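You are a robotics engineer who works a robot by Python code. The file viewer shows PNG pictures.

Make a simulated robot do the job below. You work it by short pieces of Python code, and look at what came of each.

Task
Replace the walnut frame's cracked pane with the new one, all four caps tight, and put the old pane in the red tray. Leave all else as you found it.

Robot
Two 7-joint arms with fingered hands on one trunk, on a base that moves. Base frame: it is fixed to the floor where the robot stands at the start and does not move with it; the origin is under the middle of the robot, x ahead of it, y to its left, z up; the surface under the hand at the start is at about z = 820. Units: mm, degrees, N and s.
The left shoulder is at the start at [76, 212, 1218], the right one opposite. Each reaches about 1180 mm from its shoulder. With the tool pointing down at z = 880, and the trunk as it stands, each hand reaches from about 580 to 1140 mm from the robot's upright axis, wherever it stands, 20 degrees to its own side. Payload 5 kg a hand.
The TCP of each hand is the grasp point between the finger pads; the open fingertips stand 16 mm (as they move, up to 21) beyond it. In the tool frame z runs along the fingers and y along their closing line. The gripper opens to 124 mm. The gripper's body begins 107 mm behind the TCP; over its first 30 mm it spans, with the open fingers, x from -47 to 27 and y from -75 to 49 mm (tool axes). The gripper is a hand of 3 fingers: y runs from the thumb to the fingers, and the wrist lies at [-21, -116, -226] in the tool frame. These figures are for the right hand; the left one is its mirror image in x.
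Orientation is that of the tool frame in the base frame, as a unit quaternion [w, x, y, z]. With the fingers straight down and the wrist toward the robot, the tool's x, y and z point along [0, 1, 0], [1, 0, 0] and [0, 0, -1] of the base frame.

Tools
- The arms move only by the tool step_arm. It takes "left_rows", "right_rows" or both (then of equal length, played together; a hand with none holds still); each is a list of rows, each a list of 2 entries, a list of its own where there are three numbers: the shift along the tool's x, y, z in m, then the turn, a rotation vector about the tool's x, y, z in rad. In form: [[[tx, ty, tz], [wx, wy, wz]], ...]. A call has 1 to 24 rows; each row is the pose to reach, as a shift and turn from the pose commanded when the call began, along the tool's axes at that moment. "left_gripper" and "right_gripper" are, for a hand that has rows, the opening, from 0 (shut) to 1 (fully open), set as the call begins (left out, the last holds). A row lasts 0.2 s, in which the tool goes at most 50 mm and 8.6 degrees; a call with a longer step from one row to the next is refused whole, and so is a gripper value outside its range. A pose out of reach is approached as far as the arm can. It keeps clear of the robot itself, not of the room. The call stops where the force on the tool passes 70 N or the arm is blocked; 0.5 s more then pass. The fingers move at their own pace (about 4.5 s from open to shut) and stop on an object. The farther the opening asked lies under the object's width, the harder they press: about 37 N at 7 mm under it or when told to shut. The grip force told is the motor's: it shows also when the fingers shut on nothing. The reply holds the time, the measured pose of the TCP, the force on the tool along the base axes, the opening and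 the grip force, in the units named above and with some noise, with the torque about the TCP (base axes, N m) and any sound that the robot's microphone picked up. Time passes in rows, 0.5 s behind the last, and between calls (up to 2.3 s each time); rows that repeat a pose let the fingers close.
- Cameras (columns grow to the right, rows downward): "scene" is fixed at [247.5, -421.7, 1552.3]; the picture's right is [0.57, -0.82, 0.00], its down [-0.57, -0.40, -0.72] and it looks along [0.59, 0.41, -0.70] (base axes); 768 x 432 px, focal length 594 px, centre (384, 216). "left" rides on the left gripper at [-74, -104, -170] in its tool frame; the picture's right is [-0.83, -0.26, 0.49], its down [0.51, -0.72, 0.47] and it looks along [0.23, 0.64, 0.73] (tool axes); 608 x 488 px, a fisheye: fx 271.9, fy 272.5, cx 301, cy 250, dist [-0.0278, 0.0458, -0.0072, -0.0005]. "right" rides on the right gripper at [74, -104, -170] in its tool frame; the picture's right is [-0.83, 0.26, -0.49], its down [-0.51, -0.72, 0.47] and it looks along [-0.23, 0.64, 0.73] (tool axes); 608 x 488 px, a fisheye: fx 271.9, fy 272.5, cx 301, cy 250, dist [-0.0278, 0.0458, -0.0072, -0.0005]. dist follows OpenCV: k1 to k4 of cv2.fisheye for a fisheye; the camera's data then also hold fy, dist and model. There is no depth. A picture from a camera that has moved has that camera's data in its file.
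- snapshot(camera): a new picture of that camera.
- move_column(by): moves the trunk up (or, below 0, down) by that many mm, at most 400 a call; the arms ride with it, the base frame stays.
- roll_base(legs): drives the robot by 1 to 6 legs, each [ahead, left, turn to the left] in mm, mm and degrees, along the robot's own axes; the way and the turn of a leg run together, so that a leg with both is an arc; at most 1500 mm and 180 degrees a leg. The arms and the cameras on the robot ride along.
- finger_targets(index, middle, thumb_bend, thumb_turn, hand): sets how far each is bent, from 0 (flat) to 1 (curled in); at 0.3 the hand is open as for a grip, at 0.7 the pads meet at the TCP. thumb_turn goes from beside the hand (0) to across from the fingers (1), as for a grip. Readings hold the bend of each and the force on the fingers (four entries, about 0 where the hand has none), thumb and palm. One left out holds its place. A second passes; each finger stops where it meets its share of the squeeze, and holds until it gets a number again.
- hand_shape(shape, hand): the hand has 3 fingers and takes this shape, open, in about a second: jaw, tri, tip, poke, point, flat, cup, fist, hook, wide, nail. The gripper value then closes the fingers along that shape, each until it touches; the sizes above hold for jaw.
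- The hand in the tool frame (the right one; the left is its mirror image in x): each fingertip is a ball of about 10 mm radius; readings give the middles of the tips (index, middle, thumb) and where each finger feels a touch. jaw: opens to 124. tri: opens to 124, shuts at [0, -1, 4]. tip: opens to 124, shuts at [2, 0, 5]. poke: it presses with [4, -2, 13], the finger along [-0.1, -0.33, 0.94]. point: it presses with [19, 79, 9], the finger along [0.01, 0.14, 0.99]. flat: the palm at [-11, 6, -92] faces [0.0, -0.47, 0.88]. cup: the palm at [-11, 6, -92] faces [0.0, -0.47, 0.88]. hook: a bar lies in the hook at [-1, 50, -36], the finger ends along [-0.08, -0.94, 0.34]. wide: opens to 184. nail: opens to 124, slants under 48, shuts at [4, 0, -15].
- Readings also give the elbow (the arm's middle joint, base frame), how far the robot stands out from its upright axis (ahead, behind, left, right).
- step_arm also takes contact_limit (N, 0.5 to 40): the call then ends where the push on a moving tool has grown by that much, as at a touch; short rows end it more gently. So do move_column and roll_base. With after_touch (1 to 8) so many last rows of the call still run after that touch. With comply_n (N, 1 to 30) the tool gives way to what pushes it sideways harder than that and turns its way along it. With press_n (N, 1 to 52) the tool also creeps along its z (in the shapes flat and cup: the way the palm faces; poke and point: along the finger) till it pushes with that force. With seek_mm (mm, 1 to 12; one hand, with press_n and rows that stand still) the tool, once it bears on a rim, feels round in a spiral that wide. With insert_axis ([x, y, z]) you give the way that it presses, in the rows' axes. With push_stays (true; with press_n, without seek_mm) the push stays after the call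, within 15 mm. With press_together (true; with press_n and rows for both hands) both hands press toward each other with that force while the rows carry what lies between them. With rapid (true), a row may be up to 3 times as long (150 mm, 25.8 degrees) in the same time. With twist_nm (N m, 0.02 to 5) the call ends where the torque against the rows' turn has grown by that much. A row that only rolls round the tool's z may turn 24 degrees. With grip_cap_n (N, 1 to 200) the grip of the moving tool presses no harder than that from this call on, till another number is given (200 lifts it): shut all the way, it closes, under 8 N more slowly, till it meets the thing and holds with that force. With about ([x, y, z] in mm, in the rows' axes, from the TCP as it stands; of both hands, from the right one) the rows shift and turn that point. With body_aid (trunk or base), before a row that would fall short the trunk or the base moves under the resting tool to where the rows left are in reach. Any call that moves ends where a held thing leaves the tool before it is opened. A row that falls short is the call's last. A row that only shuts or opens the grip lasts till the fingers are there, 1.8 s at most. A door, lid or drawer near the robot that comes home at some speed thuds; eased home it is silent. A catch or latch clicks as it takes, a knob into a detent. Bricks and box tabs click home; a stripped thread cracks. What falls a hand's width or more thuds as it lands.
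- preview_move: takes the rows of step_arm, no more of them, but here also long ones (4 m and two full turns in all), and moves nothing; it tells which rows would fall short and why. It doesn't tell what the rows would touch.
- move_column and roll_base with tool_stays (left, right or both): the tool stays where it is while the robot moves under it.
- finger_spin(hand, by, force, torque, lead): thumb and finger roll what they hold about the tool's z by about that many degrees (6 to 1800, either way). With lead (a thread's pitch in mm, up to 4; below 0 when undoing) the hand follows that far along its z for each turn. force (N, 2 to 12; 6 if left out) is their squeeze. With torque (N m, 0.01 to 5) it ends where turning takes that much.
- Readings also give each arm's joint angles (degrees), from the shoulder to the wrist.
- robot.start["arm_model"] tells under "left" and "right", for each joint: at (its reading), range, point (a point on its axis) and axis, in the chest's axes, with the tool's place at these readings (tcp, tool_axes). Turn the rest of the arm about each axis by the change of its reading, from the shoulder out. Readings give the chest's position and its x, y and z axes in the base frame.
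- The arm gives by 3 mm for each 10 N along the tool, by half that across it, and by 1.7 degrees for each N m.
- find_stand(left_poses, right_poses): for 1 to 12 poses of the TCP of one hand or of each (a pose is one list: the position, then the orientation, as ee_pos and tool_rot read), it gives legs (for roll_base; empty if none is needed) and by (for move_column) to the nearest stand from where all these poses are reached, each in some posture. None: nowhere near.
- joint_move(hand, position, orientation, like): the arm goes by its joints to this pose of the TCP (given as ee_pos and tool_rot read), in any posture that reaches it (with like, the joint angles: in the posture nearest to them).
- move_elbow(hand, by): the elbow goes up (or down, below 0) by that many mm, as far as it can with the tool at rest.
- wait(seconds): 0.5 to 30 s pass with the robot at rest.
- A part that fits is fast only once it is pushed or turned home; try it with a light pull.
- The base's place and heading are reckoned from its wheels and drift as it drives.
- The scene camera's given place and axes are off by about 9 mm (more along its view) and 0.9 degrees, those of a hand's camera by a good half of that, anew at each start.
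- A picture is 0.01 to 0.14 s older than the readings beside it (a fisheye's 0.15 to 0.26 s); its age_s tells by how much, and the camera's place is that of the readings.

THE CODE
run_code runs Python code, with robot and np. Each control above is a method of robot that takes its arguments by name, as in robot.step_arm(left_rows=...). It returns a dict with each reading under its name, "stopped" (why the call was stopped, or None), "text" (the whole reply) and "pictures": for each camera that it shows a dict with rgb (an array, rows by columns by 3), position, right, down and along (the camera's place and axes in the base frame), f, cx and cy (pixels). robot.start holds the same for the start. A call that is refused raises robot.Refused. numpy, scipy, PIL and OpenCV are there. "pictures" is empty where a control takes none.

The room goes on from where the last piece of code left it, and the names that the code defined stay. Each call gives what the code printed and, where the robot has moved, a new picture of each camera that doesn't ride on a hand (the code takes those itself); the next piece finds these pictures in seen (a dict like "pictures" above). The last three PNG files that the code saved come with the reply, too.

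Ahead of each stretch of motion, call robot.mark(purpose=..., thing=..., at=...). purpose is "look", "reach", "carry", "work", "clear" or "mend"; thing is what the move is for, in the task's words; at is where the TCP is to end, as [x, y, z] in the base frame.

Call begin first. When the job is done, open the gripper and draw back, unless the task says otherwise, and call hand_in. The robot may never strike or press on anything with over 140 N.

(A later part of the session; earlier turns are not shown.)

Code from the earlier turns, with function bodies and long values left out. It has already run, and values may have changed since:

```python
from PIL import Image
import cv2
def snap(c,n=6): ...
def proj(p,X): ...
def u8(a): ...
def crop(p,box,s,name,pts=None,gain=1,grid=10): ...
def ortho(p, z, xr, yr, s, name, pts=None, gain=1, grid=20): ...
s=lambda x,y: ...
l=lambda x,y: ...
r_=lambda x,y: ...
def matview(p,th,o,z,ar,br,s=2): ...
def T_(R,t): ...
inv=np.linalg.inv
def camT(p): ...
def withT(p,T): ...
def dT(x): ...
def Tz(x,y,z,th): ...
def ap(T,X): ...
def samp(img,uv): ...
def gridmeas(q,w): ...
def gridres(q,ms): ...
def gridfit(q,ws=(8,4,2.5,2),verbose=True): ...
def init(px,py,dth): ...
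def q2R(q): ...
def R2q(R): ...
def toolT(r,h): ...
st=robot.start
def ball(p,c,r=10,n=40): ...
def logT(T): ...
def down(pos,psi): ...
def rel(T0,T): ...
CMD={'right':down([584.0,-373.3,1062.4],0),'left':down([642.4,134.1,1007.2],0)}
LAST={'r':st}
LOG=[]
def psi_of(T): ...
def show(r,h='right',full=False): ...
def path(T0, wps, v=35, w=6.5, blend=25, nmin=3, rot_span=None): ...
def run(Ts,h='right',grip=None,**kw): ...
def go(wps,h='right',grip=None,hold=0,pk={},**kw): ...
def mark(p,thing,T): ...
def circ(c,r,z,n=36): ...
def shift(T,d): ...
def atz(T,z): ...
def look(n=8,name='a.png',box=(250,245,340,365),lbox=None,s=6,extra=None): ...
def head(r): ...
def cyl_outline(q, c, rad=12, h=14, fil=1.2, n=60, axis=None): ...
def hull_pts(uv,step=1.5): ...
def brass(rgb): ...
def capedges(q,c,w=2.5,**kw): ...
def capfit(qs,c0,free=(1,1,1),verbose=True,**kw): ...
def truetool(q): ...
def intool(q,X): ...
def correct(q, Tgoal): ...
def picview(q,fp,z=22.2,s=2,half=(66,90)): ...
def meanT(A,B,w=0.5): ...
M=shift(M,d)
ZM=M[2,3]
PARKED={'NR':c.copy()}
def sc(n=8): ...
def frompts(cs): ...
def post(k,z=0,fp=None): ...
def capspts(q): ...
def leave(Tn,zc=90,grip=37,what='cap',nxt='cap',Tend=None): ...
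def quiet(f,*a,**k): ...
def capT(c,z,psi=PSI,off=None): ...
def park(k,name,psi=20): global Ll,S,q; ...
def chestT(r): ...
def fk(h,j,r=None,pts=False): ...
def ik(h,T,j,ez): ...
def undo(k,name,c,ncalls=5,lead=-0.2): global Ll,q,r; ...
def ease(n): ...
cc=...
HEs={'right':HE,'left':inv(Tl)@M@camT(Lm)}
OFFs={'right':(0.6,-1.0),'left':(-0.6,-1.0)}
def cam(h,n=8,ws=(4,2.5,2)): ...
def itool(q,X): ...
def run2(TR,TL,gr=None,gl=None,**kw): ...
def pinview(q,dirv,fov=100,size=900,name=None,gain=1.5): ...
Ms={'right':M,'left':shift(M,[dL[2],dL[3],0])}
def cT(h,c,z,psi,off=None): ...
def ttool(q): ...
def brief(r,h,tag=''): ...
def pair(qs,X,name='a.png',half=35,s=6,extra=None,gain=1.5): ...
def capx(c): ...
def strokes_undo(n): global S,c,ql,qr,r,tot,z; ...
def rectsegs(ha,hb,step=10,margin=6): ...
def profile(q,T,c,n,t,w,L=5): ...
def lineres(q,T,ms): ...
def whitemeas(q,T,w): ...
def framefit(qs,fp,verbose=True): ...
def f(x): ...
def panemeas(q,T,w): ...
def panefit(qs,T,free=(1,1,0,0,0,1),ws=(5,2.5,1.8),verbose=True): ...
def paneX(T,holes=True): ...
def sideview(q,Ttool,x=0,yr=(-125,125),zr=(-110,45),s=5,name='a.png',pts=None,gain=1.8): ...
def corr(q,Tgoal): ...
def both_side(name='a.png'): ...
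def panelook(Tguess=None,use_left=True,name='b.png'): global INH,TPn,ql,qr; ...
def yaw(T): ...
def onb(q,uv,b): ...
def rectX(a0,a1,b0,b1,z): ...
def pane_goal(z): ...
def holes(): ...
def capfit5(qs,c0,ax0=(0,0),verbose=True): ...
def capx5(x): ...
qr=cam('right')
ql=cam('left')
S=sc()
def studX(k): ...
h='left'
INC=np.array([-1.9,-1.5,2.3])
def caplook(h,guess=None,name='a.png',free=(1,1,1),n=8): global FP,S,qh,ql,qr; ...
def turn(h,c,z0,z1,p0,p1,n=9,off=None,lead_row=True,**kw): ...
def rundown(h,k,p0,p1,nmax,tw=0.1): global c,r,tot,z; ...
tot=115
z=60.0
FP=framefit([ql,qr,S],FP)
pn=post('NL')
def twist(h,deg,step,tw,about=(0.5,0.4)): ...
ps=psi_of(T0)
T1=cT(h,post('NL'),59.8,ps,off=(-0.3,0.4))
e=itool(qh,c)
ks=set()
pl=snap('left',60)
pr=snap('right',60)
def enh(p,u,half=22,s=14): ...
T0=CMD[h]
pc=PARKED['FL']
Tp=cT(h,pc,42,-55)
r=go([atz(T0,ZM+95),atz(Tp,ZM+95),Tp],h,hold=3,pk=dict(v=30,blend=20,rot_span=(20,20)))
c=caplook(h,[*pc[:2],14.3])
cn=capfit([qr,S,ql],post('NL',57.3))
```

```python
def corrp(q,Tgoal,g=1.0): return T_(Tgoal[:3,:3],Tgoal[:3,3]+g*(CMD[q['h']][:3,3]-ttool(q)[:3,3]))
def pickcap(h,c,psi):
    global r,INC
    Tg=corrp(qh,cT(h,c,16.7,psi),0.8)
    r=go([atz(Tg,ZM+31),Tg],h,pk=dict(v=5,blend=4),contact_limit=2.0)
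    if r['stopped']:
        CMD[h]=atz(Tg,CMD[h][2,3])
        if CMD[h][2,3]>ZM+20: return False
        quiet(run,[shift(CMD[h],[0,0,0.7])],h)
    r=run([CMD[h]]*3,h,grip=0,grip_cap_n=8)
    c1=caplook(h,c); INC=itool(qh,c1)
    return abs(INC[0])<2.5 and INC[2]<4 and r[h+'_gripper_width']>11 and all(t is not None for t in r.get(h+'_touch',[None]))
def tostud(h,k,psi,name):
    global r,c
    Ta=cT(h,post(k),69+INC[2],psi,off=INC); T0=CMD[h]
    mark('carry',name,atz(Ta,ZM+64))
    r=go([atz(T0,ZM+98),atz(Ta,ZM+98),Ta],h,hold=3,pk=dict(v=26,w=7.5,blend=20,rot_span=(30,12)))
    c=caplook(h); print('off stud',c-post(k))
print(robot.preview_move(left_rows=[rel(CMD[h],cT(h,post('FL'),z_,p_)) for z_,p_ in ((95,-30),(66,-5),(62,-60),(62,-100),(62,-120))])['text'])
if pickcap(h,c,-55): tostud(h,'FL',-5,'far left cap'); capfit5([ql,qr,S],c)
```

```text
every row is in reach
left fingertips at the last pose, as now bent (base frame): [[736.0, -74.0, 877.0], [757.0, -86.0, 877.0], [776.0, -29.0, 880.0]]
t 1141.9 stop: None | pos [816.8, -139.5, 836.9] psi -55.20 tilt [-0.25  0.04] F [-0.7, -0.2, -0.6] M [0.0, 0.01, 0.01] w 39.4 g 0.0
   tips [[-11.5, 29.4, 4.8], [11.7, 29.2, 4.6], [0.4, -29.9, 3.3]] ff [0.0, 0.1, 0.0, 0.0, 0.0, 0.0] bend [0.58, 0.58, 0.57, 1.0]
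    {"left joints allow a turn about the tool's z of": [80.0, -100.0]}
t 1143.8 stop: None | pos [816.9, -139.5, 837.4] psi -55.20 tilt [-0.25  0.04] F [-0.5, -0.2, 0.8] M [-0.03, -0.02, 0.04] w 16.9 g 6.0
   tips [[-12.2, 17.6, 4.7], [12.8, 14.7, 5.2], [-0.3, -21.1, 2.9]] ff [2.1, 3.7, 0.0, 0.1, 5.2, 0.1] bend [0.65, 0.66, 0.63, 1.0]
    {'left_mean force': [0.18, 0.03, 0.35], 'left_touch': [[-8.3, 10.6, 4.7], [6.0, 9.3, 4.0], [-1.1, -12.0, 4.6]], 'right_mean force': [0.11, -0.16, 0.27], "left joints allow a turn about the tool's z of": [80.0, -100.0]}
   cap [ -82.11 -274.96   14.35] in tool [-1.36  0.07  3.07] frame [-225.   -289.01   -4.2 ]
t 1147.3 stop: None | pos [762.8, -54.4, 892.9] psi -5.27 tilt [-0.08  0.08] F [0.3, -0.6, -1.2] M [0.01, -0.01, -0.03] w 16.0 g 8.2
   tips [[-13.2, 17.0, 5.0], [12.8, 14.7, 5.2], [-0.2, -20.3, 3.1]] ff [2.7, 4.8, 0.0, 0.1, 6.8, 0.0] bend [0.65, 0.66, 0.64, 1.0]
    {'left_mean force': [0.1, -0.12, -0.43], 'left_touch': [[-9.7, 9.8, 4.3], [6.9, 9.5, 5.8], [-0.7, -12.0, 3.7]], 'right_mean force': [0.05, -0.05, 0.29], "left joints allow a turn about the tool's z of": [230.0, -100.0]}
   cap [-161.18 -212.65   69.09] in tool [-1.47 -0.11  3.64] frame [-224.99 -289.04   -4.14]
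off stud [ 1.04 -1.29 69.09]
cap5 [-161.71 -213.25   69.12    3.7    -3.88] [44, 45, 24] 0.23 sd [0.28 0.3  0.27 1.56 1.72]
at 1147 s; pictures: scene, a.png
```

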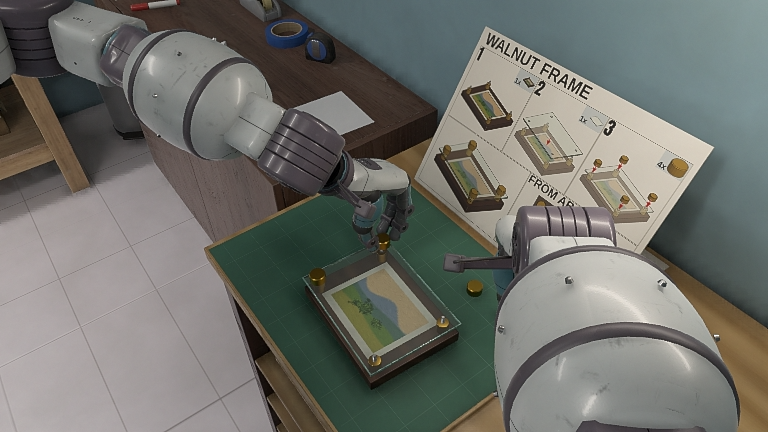

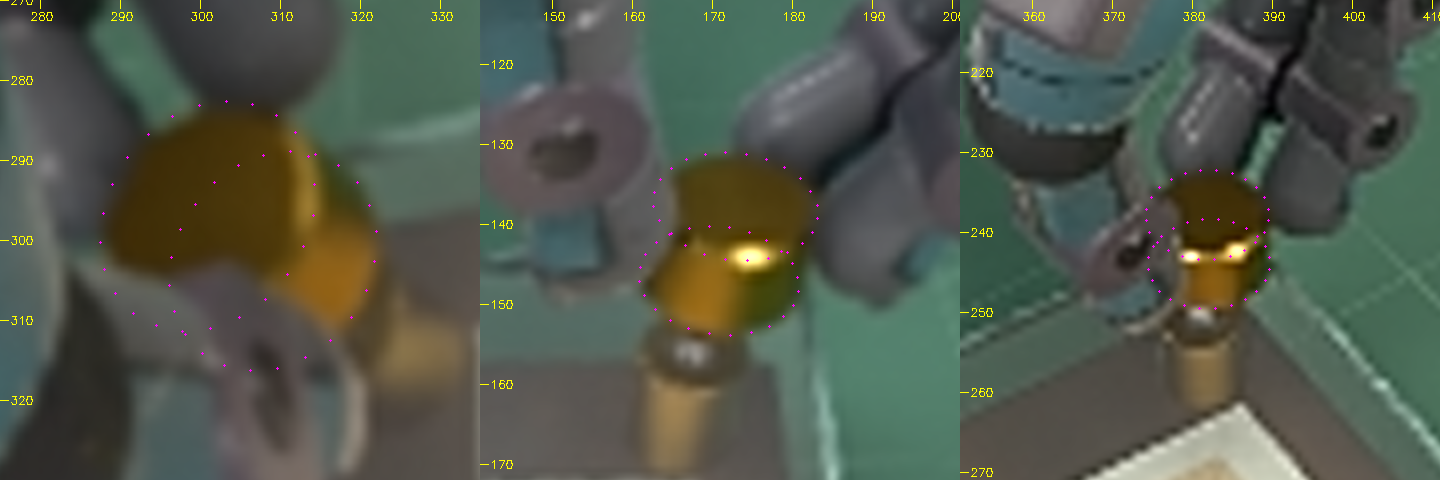

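```python
def seat(h,k,off):
    global r,c
    d=M[:3,:3]@np.array([-off[0],-off[1],0]); T0=CMD[h]; drop=c[2]-61.4
    ds=np.arange(0.8,drop+2.0,0.9)
    r=run([shift(T0,d*min(1,(i+1)/2)+[0,0,-x]) for i,x in enumerate(ds)],h,contact_limit=2.5)
    CMD[h]=atz(shift(T0,d),CMD[h][2,3])
    c=caplook(h); print('off stud',c-post(k))
seat(h,'FL',(1.25,-1.15))
```

```text
t 1150.0 stop: stopped in row 10 (left hand): the force on the tool changed by as much as was asked; the commanded pose now lies on the row's line, as far along as the tool got | pos [760.4, -52.9, 885.6] psi -5.27 tilt [0. 0.] F [0.6, 0.6, 0.6] M [-0.03, -0.01, 0.04] w 18.3 g 6.9
   tips [[-11.5, 17.0, 5.6], [12.0, 15.3, 3.6], [-0.2, -20.3, 3.1]] ff [3.1, 4.3, 0.0, 0.1, 5.5, 0.0] bend [0.65, 0.67, 0.63, 1.0]
    {'left_touch': [[-9.0, 11.2, 5.6], [7.7, 9.1, 4.5], [-0.9, -12.1, 2.0]], "left joints allow a turn about the tool's z of": [230.0, -100.0], 'stopped in row 10 (left hand)': "the force on the tool changed by as much as was asked; the commanded pose now lies on the row's line, as far along as the tool got"}
   cap [-162.47 -211.68   61.84] in tool [-1.47  0.09  2.85] frame [-225.   -289.02   -4.15]
off stud [-0.25 -0.32 61.84]
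at 1150 s; pictures: scene, a.png
```

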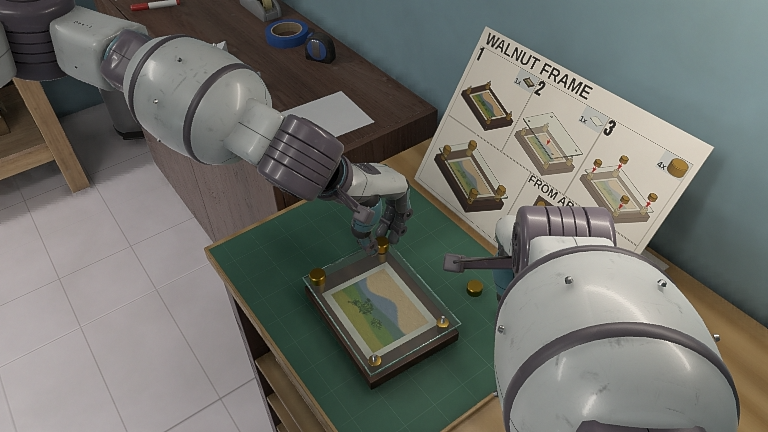

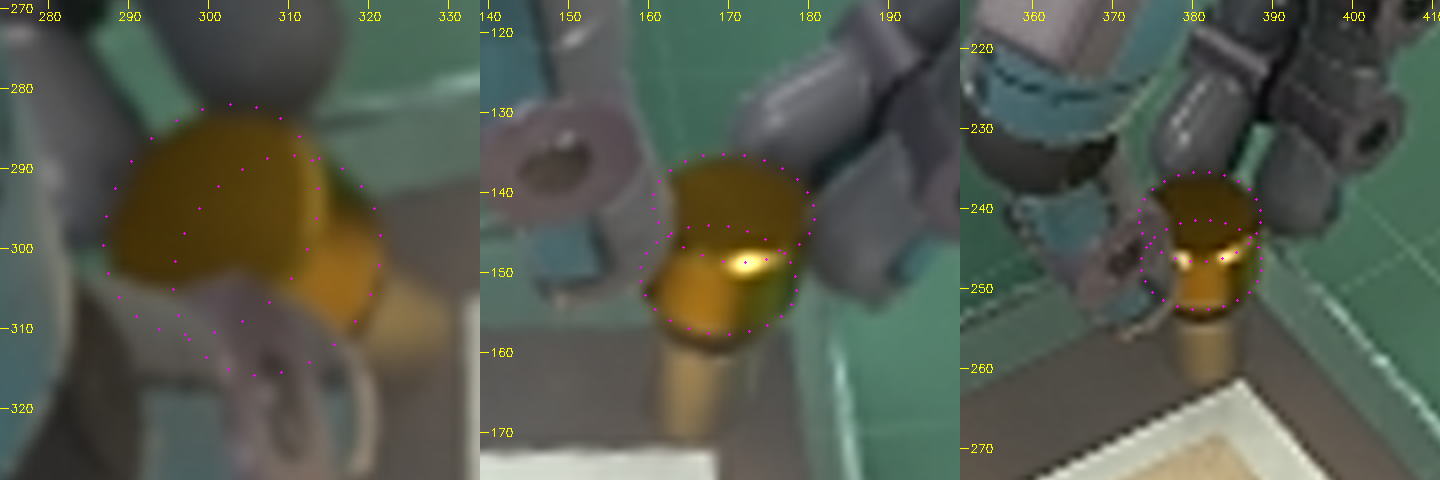

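```python
def rundown(h,k,p0,p1,nmax,tw=0.1,zmin=60.4):
    global r,c,z,tot
    for i in range(nmax):
        pn=post(k); pc=psi_of(CMD[h])
        r=turn(h,pn,z,z,pc,p0,n=8,grip=32/124)
        if r['stopped']: brief(r,h,'back'); return 'back stop'
        rub=r.get(h+'_touch') is not None
        c=caplook(h,[*pn[:2],c[2]-0.3],n=5); e=itool(qh,c)
        if np.linalg.norm(c[:2]-post(k)[:2])>1.8 or np.linalg.norm(pn-post(k))>3 or abs(e[0]-OFFs[h][0])>4 or e[2]>4.6: return 'check'
        ztrue=c[2]+e[2]; z1=z+np.clip(0.6*(max(c[2]+1.6,zmin)-ztrue),-1.2,0.5)
        if rub: z1=max(z1,z+0.3); print('   rub',r[h+'_touch'])
        r=turn(h,post(k),z,z1,p0,p1,n=10,grip=0,twist_nm=tw); z=z1
        tot+=p0-psi_of(toolT(r,h)); brief(r,h,'fwd %d z %.1f'%(tot,z))
        if r['stopped']: CMD[h]=toolT(r,h); return 'stop'
        if r[h+'_gripper_width']<11: return 'lost'
    return 'more'
def first(h,k,p0,p1,name):
    global r,z,tot
    pn=post(k); mark('work',name,cT(h,pn,60,p1))
    z=CMD[h][2,3]-Ms[h][2,3]; e=itool(qh,c)
    ax=ap(inv(Ms[h])@CMD[h],[e[0],e[1],0]); cc=0.5*(ax+pn)
    r=turn(h,cc,z-0.3,z-1.1,p0,p1,n=12,off=e,lead_row=False,twist_nm=0.12); brief(r,h,'first')
    z-=1.6; tot=p0-p1
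    return not r['stopped']
if first(h,'FL',-5,-120,'far left cap'): print(rundown(h,'FL',-5,-120,11))
```

```text
first t 1152.8  pos [-161.57 -210.54   64.15] psi -120.3 F [-0.5, 2.6, 1.0] M [0.02, -0.03, 0.06] w 14.9 g 8.3 touch [[-9.0, 9.9, 5.2], [7.4, 8.2, 5.3], [0.1, -12.4, 3.9]] 
   cap [-162.33 -211.78   61.46] in tool [ 1.41 -0.6   1.56] frame [-225.01 -289.02   -4.15]
fwd 230 z 64.0 t 1160.3  pos [-163.17 -212.91   62.85] psi -120.0 F [-0.8, 1.4, 0.9] M [0.01, 0.02, 0.02] w 15.1 g 8.1 touch [[-7.5, 7.5, 5.1], [9.2, 10.5, 4.3], [-0.1, -12.3, 3.9]] 
   cap [-159.86 -212.35   61.18] in tool [0.99 2.42 1.13] frame [-223.59 -288.73   -4.92]
fwd 345 z 64.3 t 1167.2  pos [-158.97 -212.81   62.65] psi -120.3 F [3.2, 0.3, 0.4] M [0.03, -0.01, 0.0] w 16.5 g 7.7 touch [[-7.1, 10.7, 4.6], [7.6, 12.1, 4.0], [0.0, -9.0, 2.6]] 
   cap [-157.96 -214.83   61.1 ] in tool [-0.92  1.41  0.96] frame [-222.78 -289.98   -5.87]
check
at 1171 s; pictures: scene, a.png
```

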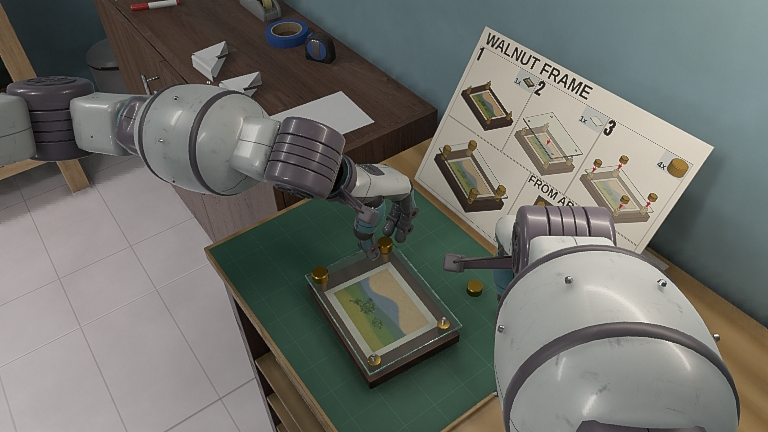

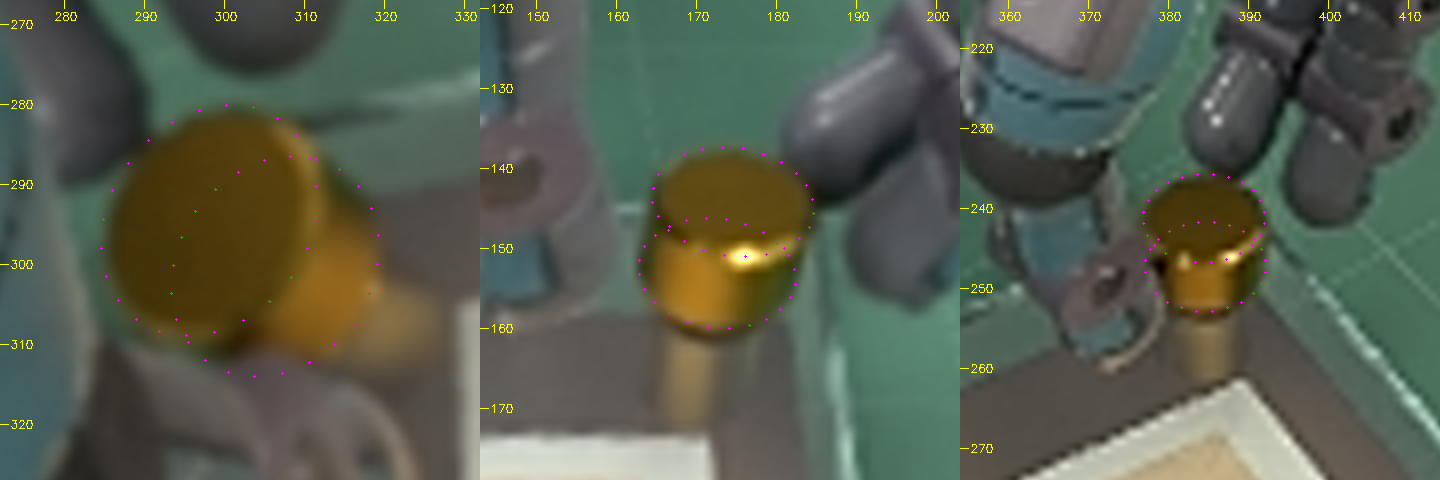

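```python
def rundown(h,k,p0,p1,nmax,tw=0.1,zmin=60.4,skip_back=False,n=10):
    global r,c,z,tot,cc
    for i in range(nmax):
        pn=post(k); rub=False
        if not(skip_back and i==0):
            r=turn(h,cc,z,z,psi_of(CMD[h]),p0,n=8,grip=32/124)
            if r['stopped']: brief(r,h,'back'); return 'back stop'
            rub=r.get(h+'_touch') is not None
            c=caplook(h,[*pn[:2],c[2]-0.3],n=5)
        e=itool(qh,c)
        if np.linalg.norm(c[:2]-post(k)[:2])>1.8 or np.linalg.norm(pn-post(k))>4 or np.linalg.norm(e[:2]-OFFs[h])>4.5 or e[2]>4.6: return 'check'
        err=c[:2]-ap(camT(qh)@inv(HEs[h]),[*OFFs[h],e[2]])[:2]; ne=np.linalg.norm(err)
        if ne>1.5: cc=cc+err*(ne-1.5)/ne*0.6
        ztrue=c[2]+e[2]; z1=z+np.clip(0.6*(max(c[2]+1.4,zmin)-ztrue),-1.2,0.5)
        if rub: z1=max(z1,z+0.3); print('   rub',r[h+'_touch'])
        r=turn(h,cc,z,z1,p0,p1,n=n,grip=0,twist_nm=tw); z=z1
        tot+=p0-psi_of(toolT(r,h)); brief(r,h,'fwd %d z %.1f'%(tot,z))
        if r['stopped']: CMD[h]=toolT(r,h); return 'stop'
        if r[h+'_gripper_width']<11: return 'lost'
    return 'more'
cc=ap(inv(Ms[h])@CMD[h],[*OFFs[h],0])[:2]; print(cc)
print(rundown(h,'FL',-5,-120,9,skip_back=True,n=11))
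```

```text
[-159.76 -211.92]
fwd 460 z 64.5 t 1174.2  pos [-158.34 -214.29   61.55] psi -120.5 F [1.9, 1.1, -0.2] M [0.01, -0.04, 0.02] w 16.0 g 8.4 touch [[-8.4, 10.6, 4.6], [7.0, 10.8, 4.5], [1.1, -12.3, 3.6]] 
   cap [-158.35 -214.39   60.64] in tool [0.16 0.78 2.81] frame [-222.99 -289.79   -5.74]
fwd 576 z 63.7 t 1181.2  pos [-158.94 -214.39   63.85] psi -120.6 F [0.8, 0.8, 3.1] M [-0.01, -0.01, 0.03] w 14.2 g 8.0 touch [[-8.3, 10.0, 4.5], [7.0, 10.0, 5.1], [0.2, -12.1, 4.4]] 
   cap [-158.3  -214.36   60.22] in tool [-0.59  0.46  2.52] frame [-222.99 -289.79   -5.75]
fwd 691 z 63.0 t 1188.2  pos [-158.56 -214.57   61.35] psi -120.5 F [3.1, -0.3, 1.7] M [0.01, 0.04, 0.02] w 15.2 g 8.1 touch [[-8.8, 9.9, 5.4], [7.6, 11.1, 4.1], [0.9, -11.2, 2.7]] 
   cap [-158.41 -214.48   60.16] in tool [-0.94  0.35  1.78] frame [-223.02 -289.84   -5.72]
fwd 807 z 62.8 t 1195.3  pos [-158.88 -214.26   60.75] psi -120.3 F [2.6, 0.4, 0.0] M [0.0, -0.03, 0.03] w 15.8 g 7.5 touch [[-7.5, 9.7, 5.2], [6.7, 10.0, 4.4], [0.5, -12.4, 2.9]] 
   cap [-158.6  -214.27   59.63] in tool [-0.87  0.98  1.24] frame [-223.17 -289.8    -5.66]
fwd 922 z 62.9 t 1202.3  pos [-158.56 -212.77   61.25] psi -120.1 F [2.6, 1.9, -0.3] M [0.0, 0.02, 0.0] w 17.3 g 7.8 touch [[-6.9, 10.8, 5.5], [7.1, 11.3, 4.8], [0.3, -10.9, 2.3]] 
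   cap [-158.47 -214.65   59.42] in tool [-0.42  0.24  1.11] frame [-223.16 -289.92   -5.74]
fwd 1037 z 63.0 t 1209.1  pos [-158.13 -215.8    60.85] psi -120.3 F [3.1, 0.7, 0.4] M [0.03, -0.04, 0.02] w 15.1 g 8.1 touch [[-7.6, 10.8, 4.9], [6.2, 10.9, 4.5], [1.6, -11.8, 4.0]] 
   cap [-158.64 -215.     58.96] in tool [-0.88  0.16  2.89] frame [-223.51 -290.34   -5.83]
fwd 1152 z 62.2 t 1216.3  pos [-158.53 -214.35   61.45] psi -120.2 F [0.0, 0.5, -0.5] M [-0.02, 0.03, 0.02] w 16.6 g 8.2 touch [[-8.2, 12.8, 5.2], [6.4, 10.5, 4.0], [-1.1, -11.7, 2.7]] 
   cap [-158.68 -215.02   58.69] in tool [-0.29  0.28  2.97] frame [-223.49 -290.36   -5.83]
fwd 1267 z 61.4 t 1223.2  pos [-158.91 -214.48   60.85] psi -120.0 F [-2.0, -1.2, 1.5] M [-0.05, 0.05, 0.03] w 16.2 g 8.2 touch [[-7.9, 11.1, 5.2], [6.5, 10.8, 4.7], [-0.4, -10.6, 3.2]] 
   cap [-158.56 -215.04   58.32] in tool [-0.65 -0.02  1.72] frame [-223.49 -290.36   -5.82]
fwd 1382 z 61.6 t 1230.8  pos [-159.33 -213.89   59.85] psi -120.1 F [0.1, 0.3, 0.8] M [-0.01, 0.01, 0.05] w 17.4 g 5.0 touch [[-6.6, 10.8, 3.6], [6.9, 9.6, 4.8], [0.2, -11.7, 3.3]] 
more
at 1231 s; pictures: scene, a.png
```

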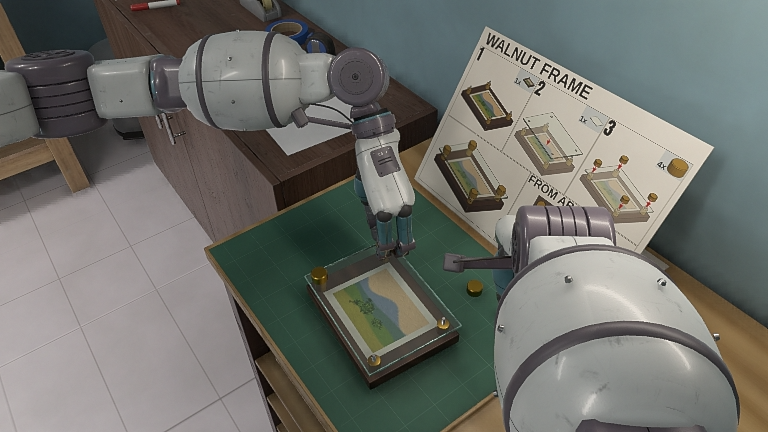

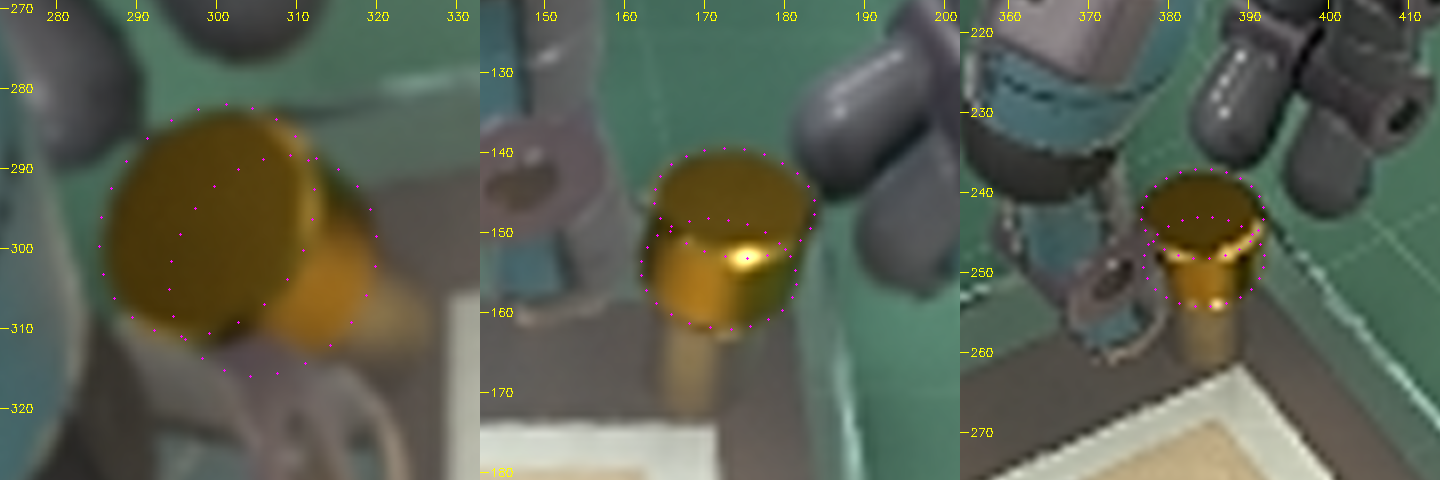

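```python
def regrip(h,k,p0,force):
    global r,c
    r=turn(h,cc,z,z,psi_of(CMD[h]),p0,n=8,grip=32/124)
    c=caplook(h,[*post(k)[:2],c[2]-0.3],n=8); e=itool(qh,c)
    if np.linalg.norm(e[:2]-OFFs[h])>3.5 or e[2]>4.3: return False
    r=quiet(run,[CMD[h]]*2,h,grip=0,grip_cap_n=force); brief(r,h,'grip'); return r[h+'_gripper_width']>10
if regrip(h,'FL',-5,16):
    p0=psi_of(CMD[h]); r=twist(h,115,5,0.08,about=OFFs[h]); tot+=p0-psi_of(CMD[h]); print(tot)
    c=caplook(h,c)
```

```text
cap [-159.33 -214.36   58.02] in tool [ 0.46 -0.46  2.62] frame [-223.82 -290.05   -5.56]
grip t 1236.0  pos [-158.34 -214.6    61.05] psi -5.1 F [0.8, -0.2, -0.9] M [0.02, -0.03, -0.03] w 15.6 g 10.9 touch [[-6.7, 8.5, 3.6], [8.5, 10.3, 5.2], [-1.1, -13.1, 3.1]] 
twist t 1241.0  pos [-158.   -214.06   61.05] psi -120.4 F [-0.4, -1.9, 0.4] M [-0.05, 0.02, 0.02] w 15.1 g 11.3 touch [[-7.3, 9.0, 4.7], [6.9, 10.2, 5.3], [0.3, -12.0, 3.0]] 
    [[-13.1, 15.2, 5.0], [11.8, 15.1, 4.8], [-0.1, -21.4, 3.3]] [5.0, 8.0, 0.0, 0.1, 9.5, 0.0] turned 115.4
1497.8403378064486
   cap [-158.12 -213.7    57.64] in tool [0.56 0.21 2.81] frame [-223.   -289.31   -5.68]
at 1241 s; pictures: scene, a.png
```

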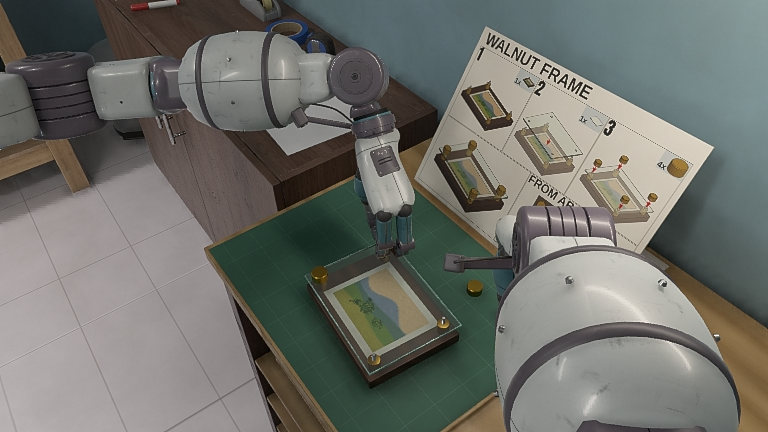

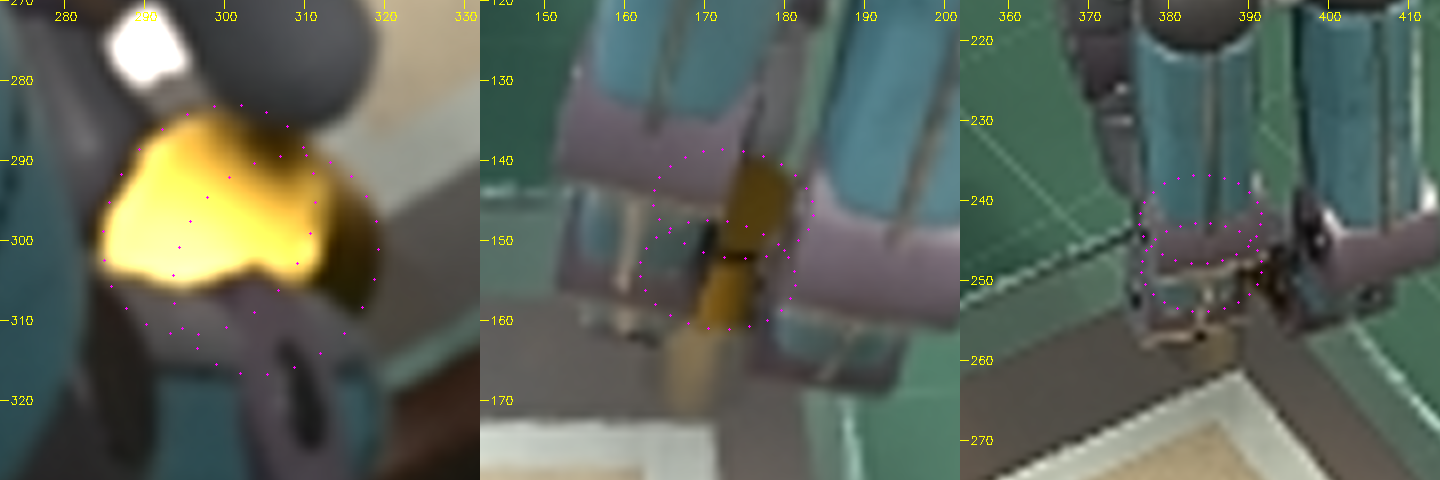

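```python
if regrip(h,'FL',-5,18):
    p0=psi_of(CMD[h]); r=twist(h,96,4,0.07,about=OFFs[h]); tot+=p0-psi_of(CMD[h]); print(tot)
    c=caplook(h,c)
    if r['stopped'] and 'torque' in r['stopped']:
        p0=psi_of(CMD[h]); r=twist(h,30,2,0.10,about=OFFs[h]); tot+=p0-psi_of(CMD[h]); print(tot)
        c=caplook(h,c)
```

```text
cap [-158.29 -213.8    57.73] in tool [1.16 0.39 1.96] frame [-223.01 -289.26   -5.7 ]
grip t 1246.0  pos [-160.62 -214.45   60.75] psi -5.3 F [-1.1, 2.0, 0.1] M [0.02, -0.03, -0.03] w 15.9 g 12.9 touch [[-6.7, 12.0, 4.4], [7.0, 10.9, 5.1], [0.1, -10.8, 3.3]] 
twist t 1248.5 stopped in row 9 (left hand): the torque grew by the amount asked; the commanded pose is now the measured one pos [-159.45 -214.46   60.45] psi -37.9 F [-1.1, -0.9, 0.4] M [-0.02, 0.04, 0.03] w 14.4 g 17.5 touch [[-7.6, 12.3, 4.9], [6.7, 10.6, 4.9], [-1.0, -10.1, 4.4]] 
    [[-12.5, 16.7, 5.4], [13.3, 16.0, 5.1], [-1.1, -18.2, 4.4]] [8.4, 10.8, 0.0, 0.0, 17.5, 0.1] turned 32.9
1530.786216661022
   cap [-157.29 -215.47   57.25] in tool [-0.39  1.47  2.81] frame [-223.26 -290.01   -6.73]
twist t 1252.2 stopped in row 11 (left hand): the torque grew by the amount asked; the commanded pose is now the measured one pos [-159.   -214.83   59.95] psi -56.0 F [0.0, -2.0, -0.8] M [-0.01, 0.01, 0.14] w 16.7 g 18.7 touch [[-8.0, 12.5, 4.2], [7.8, 12.1, 4.1], [0.0, -9.9, 2.9]] 
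    [[-11.2, 17.5, 3.4], [13.3, 16.0, 5.1], [-0.3, -17.4, 3.0]] [8.0, 13.0, 0.0, 0.1, 17.1, 0.1] turned 18.1
1548.8730393157887
   cap [-156.82 -216.22   57.25] in tool [-0.2   1.82  2.29] frame [-223.58 -290.     -7.35]
at 1252 s; pictures: scene, a.png
```

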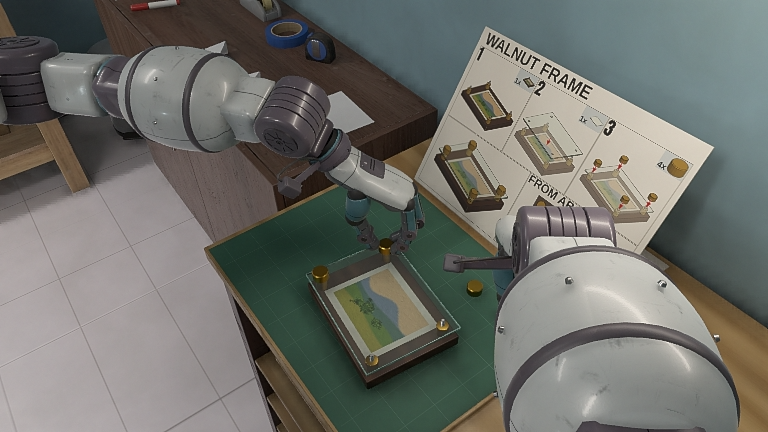

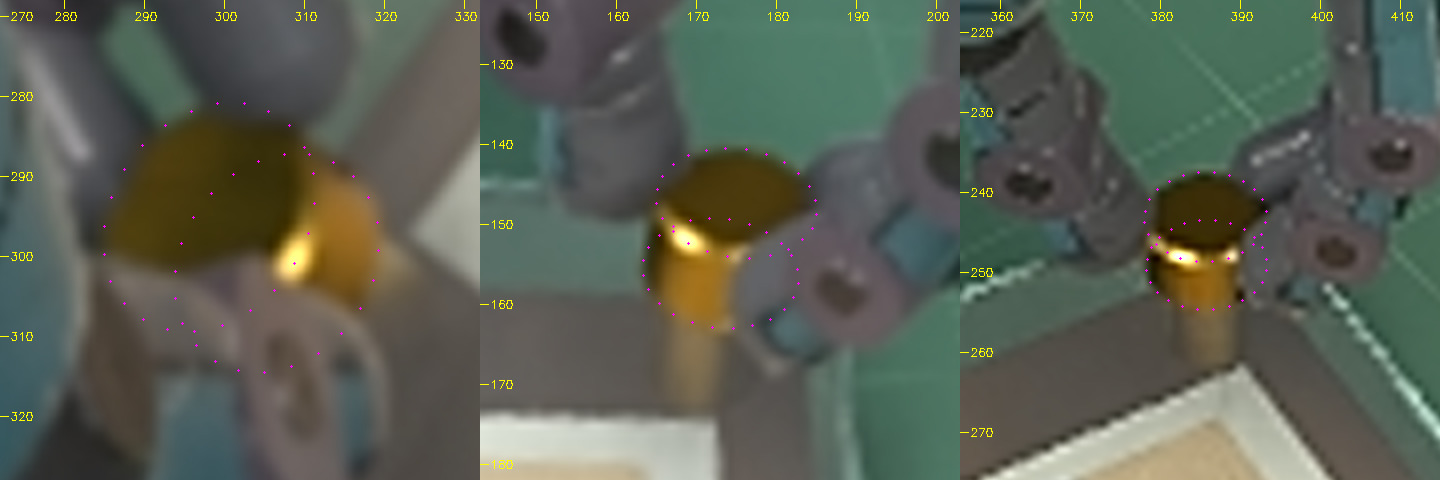

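```python
p0=psi_of(CMD[h]); r=twist(h,32,2,0.10,about=(0,1.5)); tot+=p0-psi_of(CMD[h]); print(tot)
c=caplook(h,c)
```

```text
twist t 1256.3  pos [-155.84 -214.47   61.35] psi -87.9 F [4.7, -1.1, 0.7] M [-0.03, -0.01, 0.18] w 13.1 g 18.2 touch [[-8.9, 12.8, 4.8], [6.5, 9.0, 4.1], [-0.9, -10.1, 4.0]] 
    [[-12.8, 18.9, 4.6], [12.7, 11.6, 4.0], [-0.3, -17.4, 3.0]] [11.7, 10.1, 0.0, 0.0, 14.9, 0.1] turned 31.9
1580.871145875405
   cap [-158.5  -217.22   57.06] in tool [-3.32  2.28  3.03] frame [-225.74 -290.93   -7.54]
at 1256 s; pictures: scene, a.png
```

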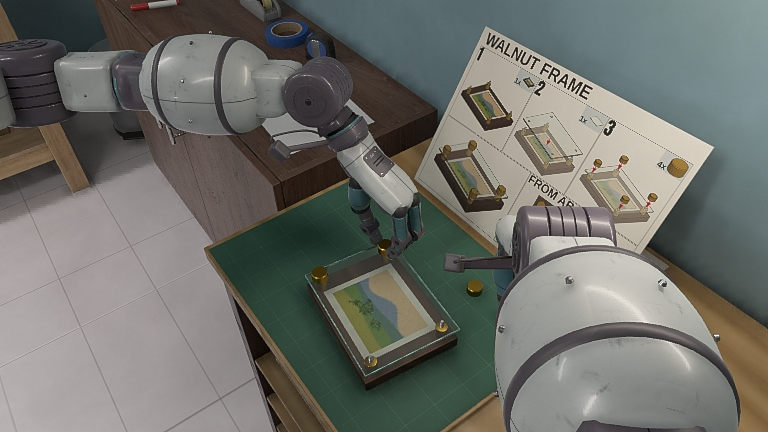

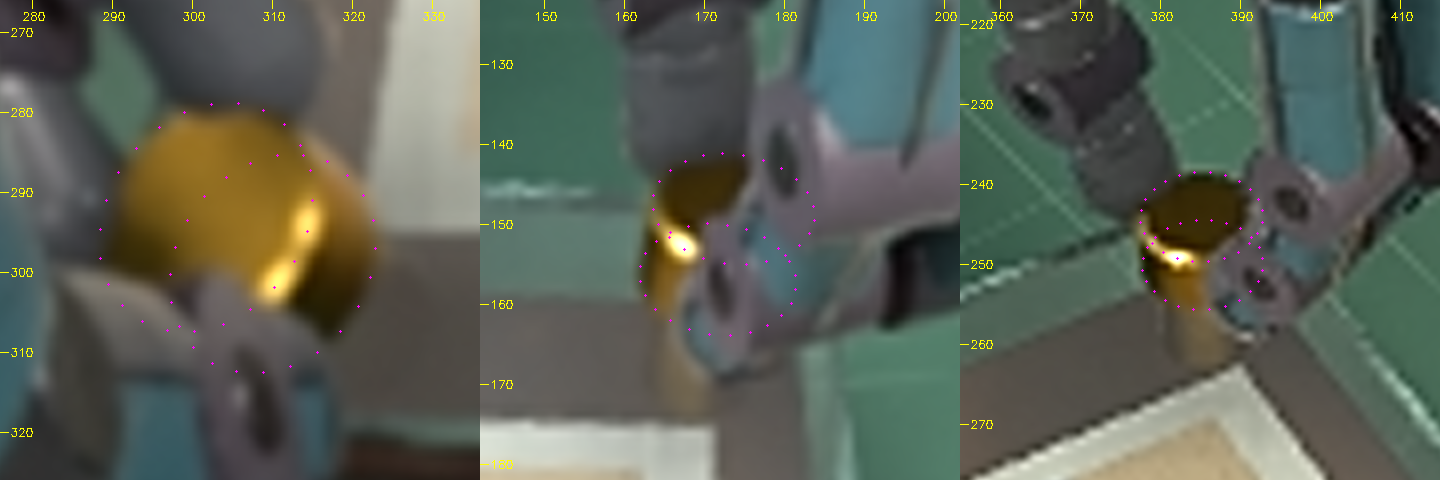

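```python
cc=cc+np.array([0,-2.5]); c[2]=57.6
if regrip(h,'FL',-40,28):
    p0=psi_of(CMD[h]); r=twist(h,32,2,0.24,about=(0,1.0))
    c=caplook(h,c)
```

```text
cap [-158.75 -217.27   57.58] in tool [-3.93  1.86  3.37] frame [-225.73 -290.89   -7.55]
at 1260 s; pictures: scene, a.png
```

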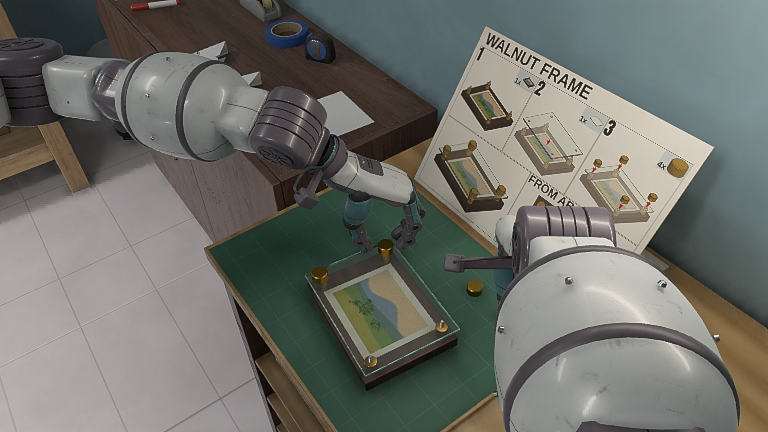

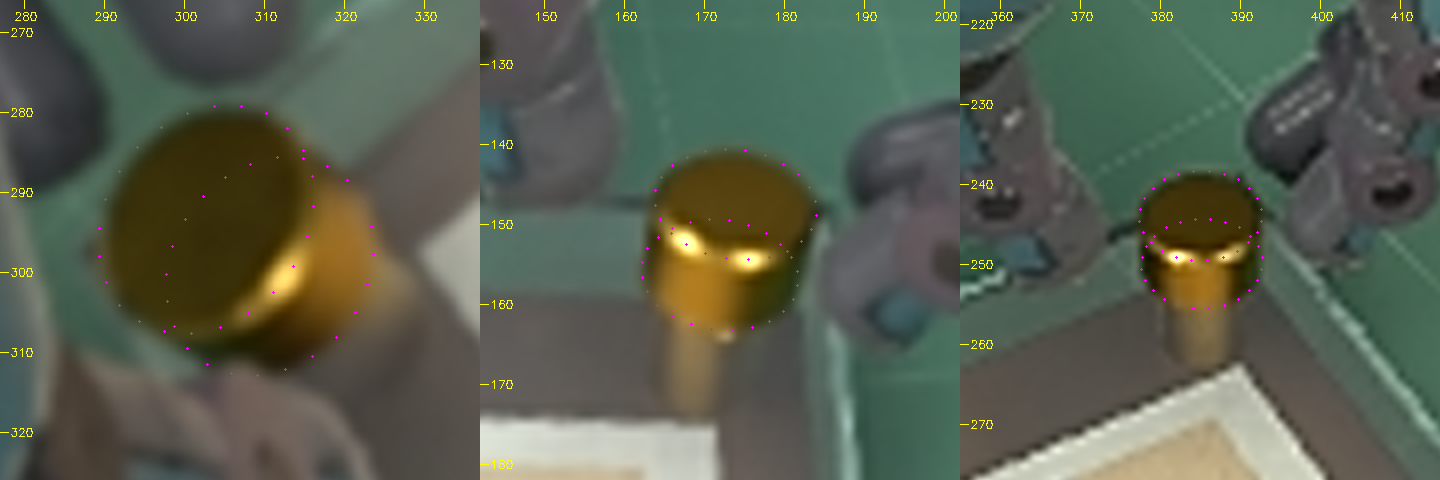

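```python
def centre(h,off,ztop=2.8):
    e=itool(qh,c); T=CMD[h]@dT([e[0]-off[0],e[1]-off[1],np.clip(e[2]-ztop,-1,1),0,0,0])
    return quiet(run,[meanT(CMD[h],T),T,T],h)
r=centre(h,(0.8,0.6))
r=quiet(run,[CMD[h]]*2,h,grip=0,grip_cap_n=28); brief(r,h,'grip')
c=caplook(h,c); e=itool(qh,c)
if abs(e[0])<2.5 and r[h+'_gripper_width']>10:
    r=twist(h,32,2,0.24,about=e[:2]); c=caplook(h,c)
```

```text
grip t 1262.9  pos [-160.52 -218.34   60.65] psi -39.9 F [-2.6, -1.1, -0.2] M [0.01, -0.02, 0.0] w 15.4 g 28.5 touch [[-7.0, 9.9, 3.7], [9.1, 11.2, 3.5], [0.8, -10.3, 3.2]] 
   cap [-158.79 -217.24   57.12] in tool [2.32 1.02 3.  ] frame [-225.74 -290.89   -7.54]
twist t 1269.1 stopped in row 16 (left hand): the torque grew by the amount asked; the commanded pose is now the measured one pos [-160.02 -217.95   61.95] psi -71.2 F [-0.1, -0.9, -0.3] M [-0.03, -0.02, 0.26] w 13.7 g 27.5 touch [[-7.1, 10.3, 5.0], [8.9, 12.5, 5.2], [1.6, -10.2, 4.3]] 
    [[-12.0, 13.8, 3.7], [11.0, 18.3, 4.8], [-0.3, -17.4, 2.8]] [11.9, 23.4, 0.1, 0.0, 25.3, 0.1] turned 31.2
   cap [-155.99 -217.96   56.84] in tool [3.28 1.97 4.3 ] frame [-228.45 -286.5   -11.97]
at 1269 s; pictures: scene, a.png
```

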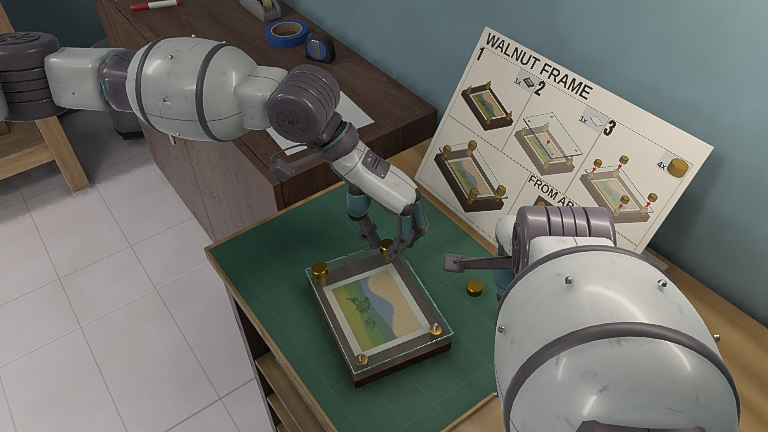

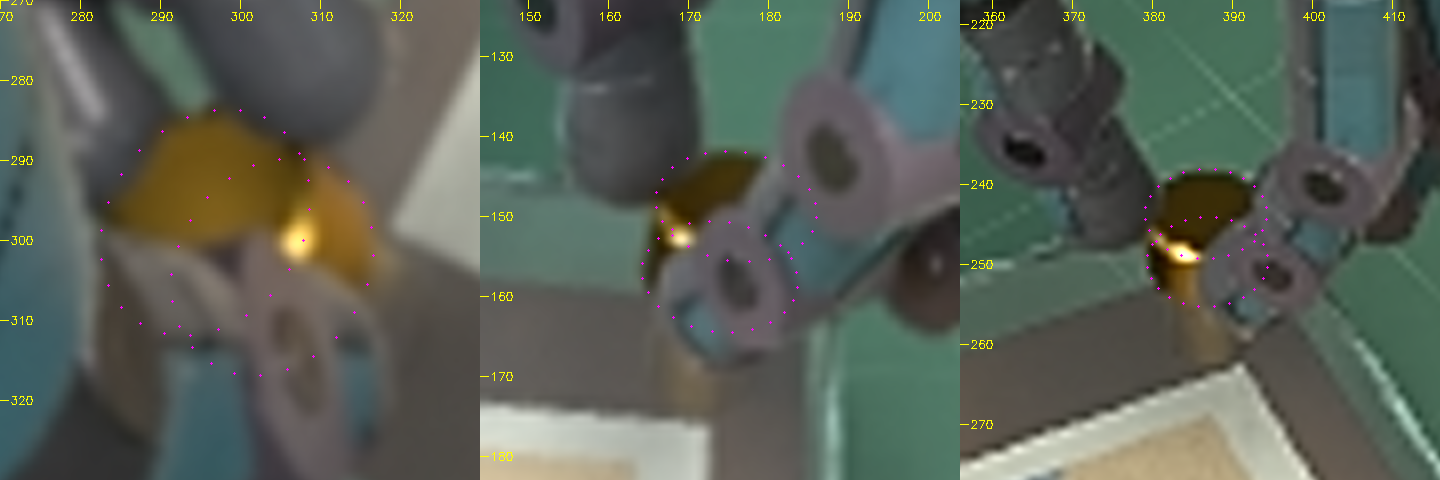

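```python
import inspect
ql=cam('left'); qr=cam('right'); S=sc()
Image.fromarray(u8(S['rgb'])).resize((1536,864),Image.BICUBIC).save('s.png')
Image.fromarray(np.hstack([u8(ql['rgb']),u8(qr['rgb'])])).save('h.png')
print(LAST['r']['text'])
```

```text
t: 1269.1
left_ee_pos: [761.4, -61.1, 882.0]
left_tool_rot: [0.002, 0.987, 0.163, 0.0]
left_contact_force: [-0.1, -0.9, -0.3]
left_torque: [-0.03, -0.02, 0.26]
left_gripper_width: 13.7
left_grasp_force: 27.5
left_shape: tri
left_bend: [0.68, 0.65, 0.65, 1.0]
left_finger forces: [11.9, 23.4, 0.1, 0.0, 25.3, 0.1]
left_fingertips: [[-12.0, 13.8, 3.7], [11.0, 18.3, 4.8], [-0.3, -17.4, 2.8]]
left_touch: [[-7.1, 10.3, 5.0], [8.9, 12.5, 5.2], [1.6, -10.2, 4.3]]
left_joint angles: [103.0, 16.8, -83.5, 90.6, 74.0, -54.9, 2.0]
left_elbow: [580.7, 468.1, 1103.5]
right_ee_pos: [738.8, -275.7, 922.7]
right_tool_rot: [-0.001, 0.532, 0.847, 0.004]
right_contact_force: [0.3, 0.8, 0.2]
right_torque: [-0.04, 0.0, 0.01]
right_gripper_width: 120.3
right_grasp_force: 0.0
right_shape: tip
right_bend: [0.3, 0.93, 0.16, 0.97]
right_finger forces: [0.0, 0.1, 0.0, 0.1, 0.0, 0.0]
right_fingertips: [[-0.4, 71.1, 3.0], [-12.2, -4.8, -57.6], [0.3, -71.7, 1.6]]
right_joint angles: [-25.0, 104.9, 38.0, 108.4, 91.1, -34.4, 4.2]
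right_elbow: [257.4, -518.1, 1285.5]
left joints allow a turn about the tool's z of: [160.0, -170.0]
trunk travel left (down, up): [-417.0, 147.0]
robot x, y, heading: [49.1, 154.8, -0.1]
stands out: [768.0, 265.0, 393.0, 755.0]
chest position: [109.6, 153.3, 1230.9]
chest axes: [[0.8785, -0.0039, -0.4777], [0.0045, 1.0, 0.0001], [0.4777, -0.0022, 0.8785]]
stopped in row 16 (left hand): the torque grew by the amount asked; the commanded pose is now the measured one
at 1269 s; pictures: s.png, h.png
```

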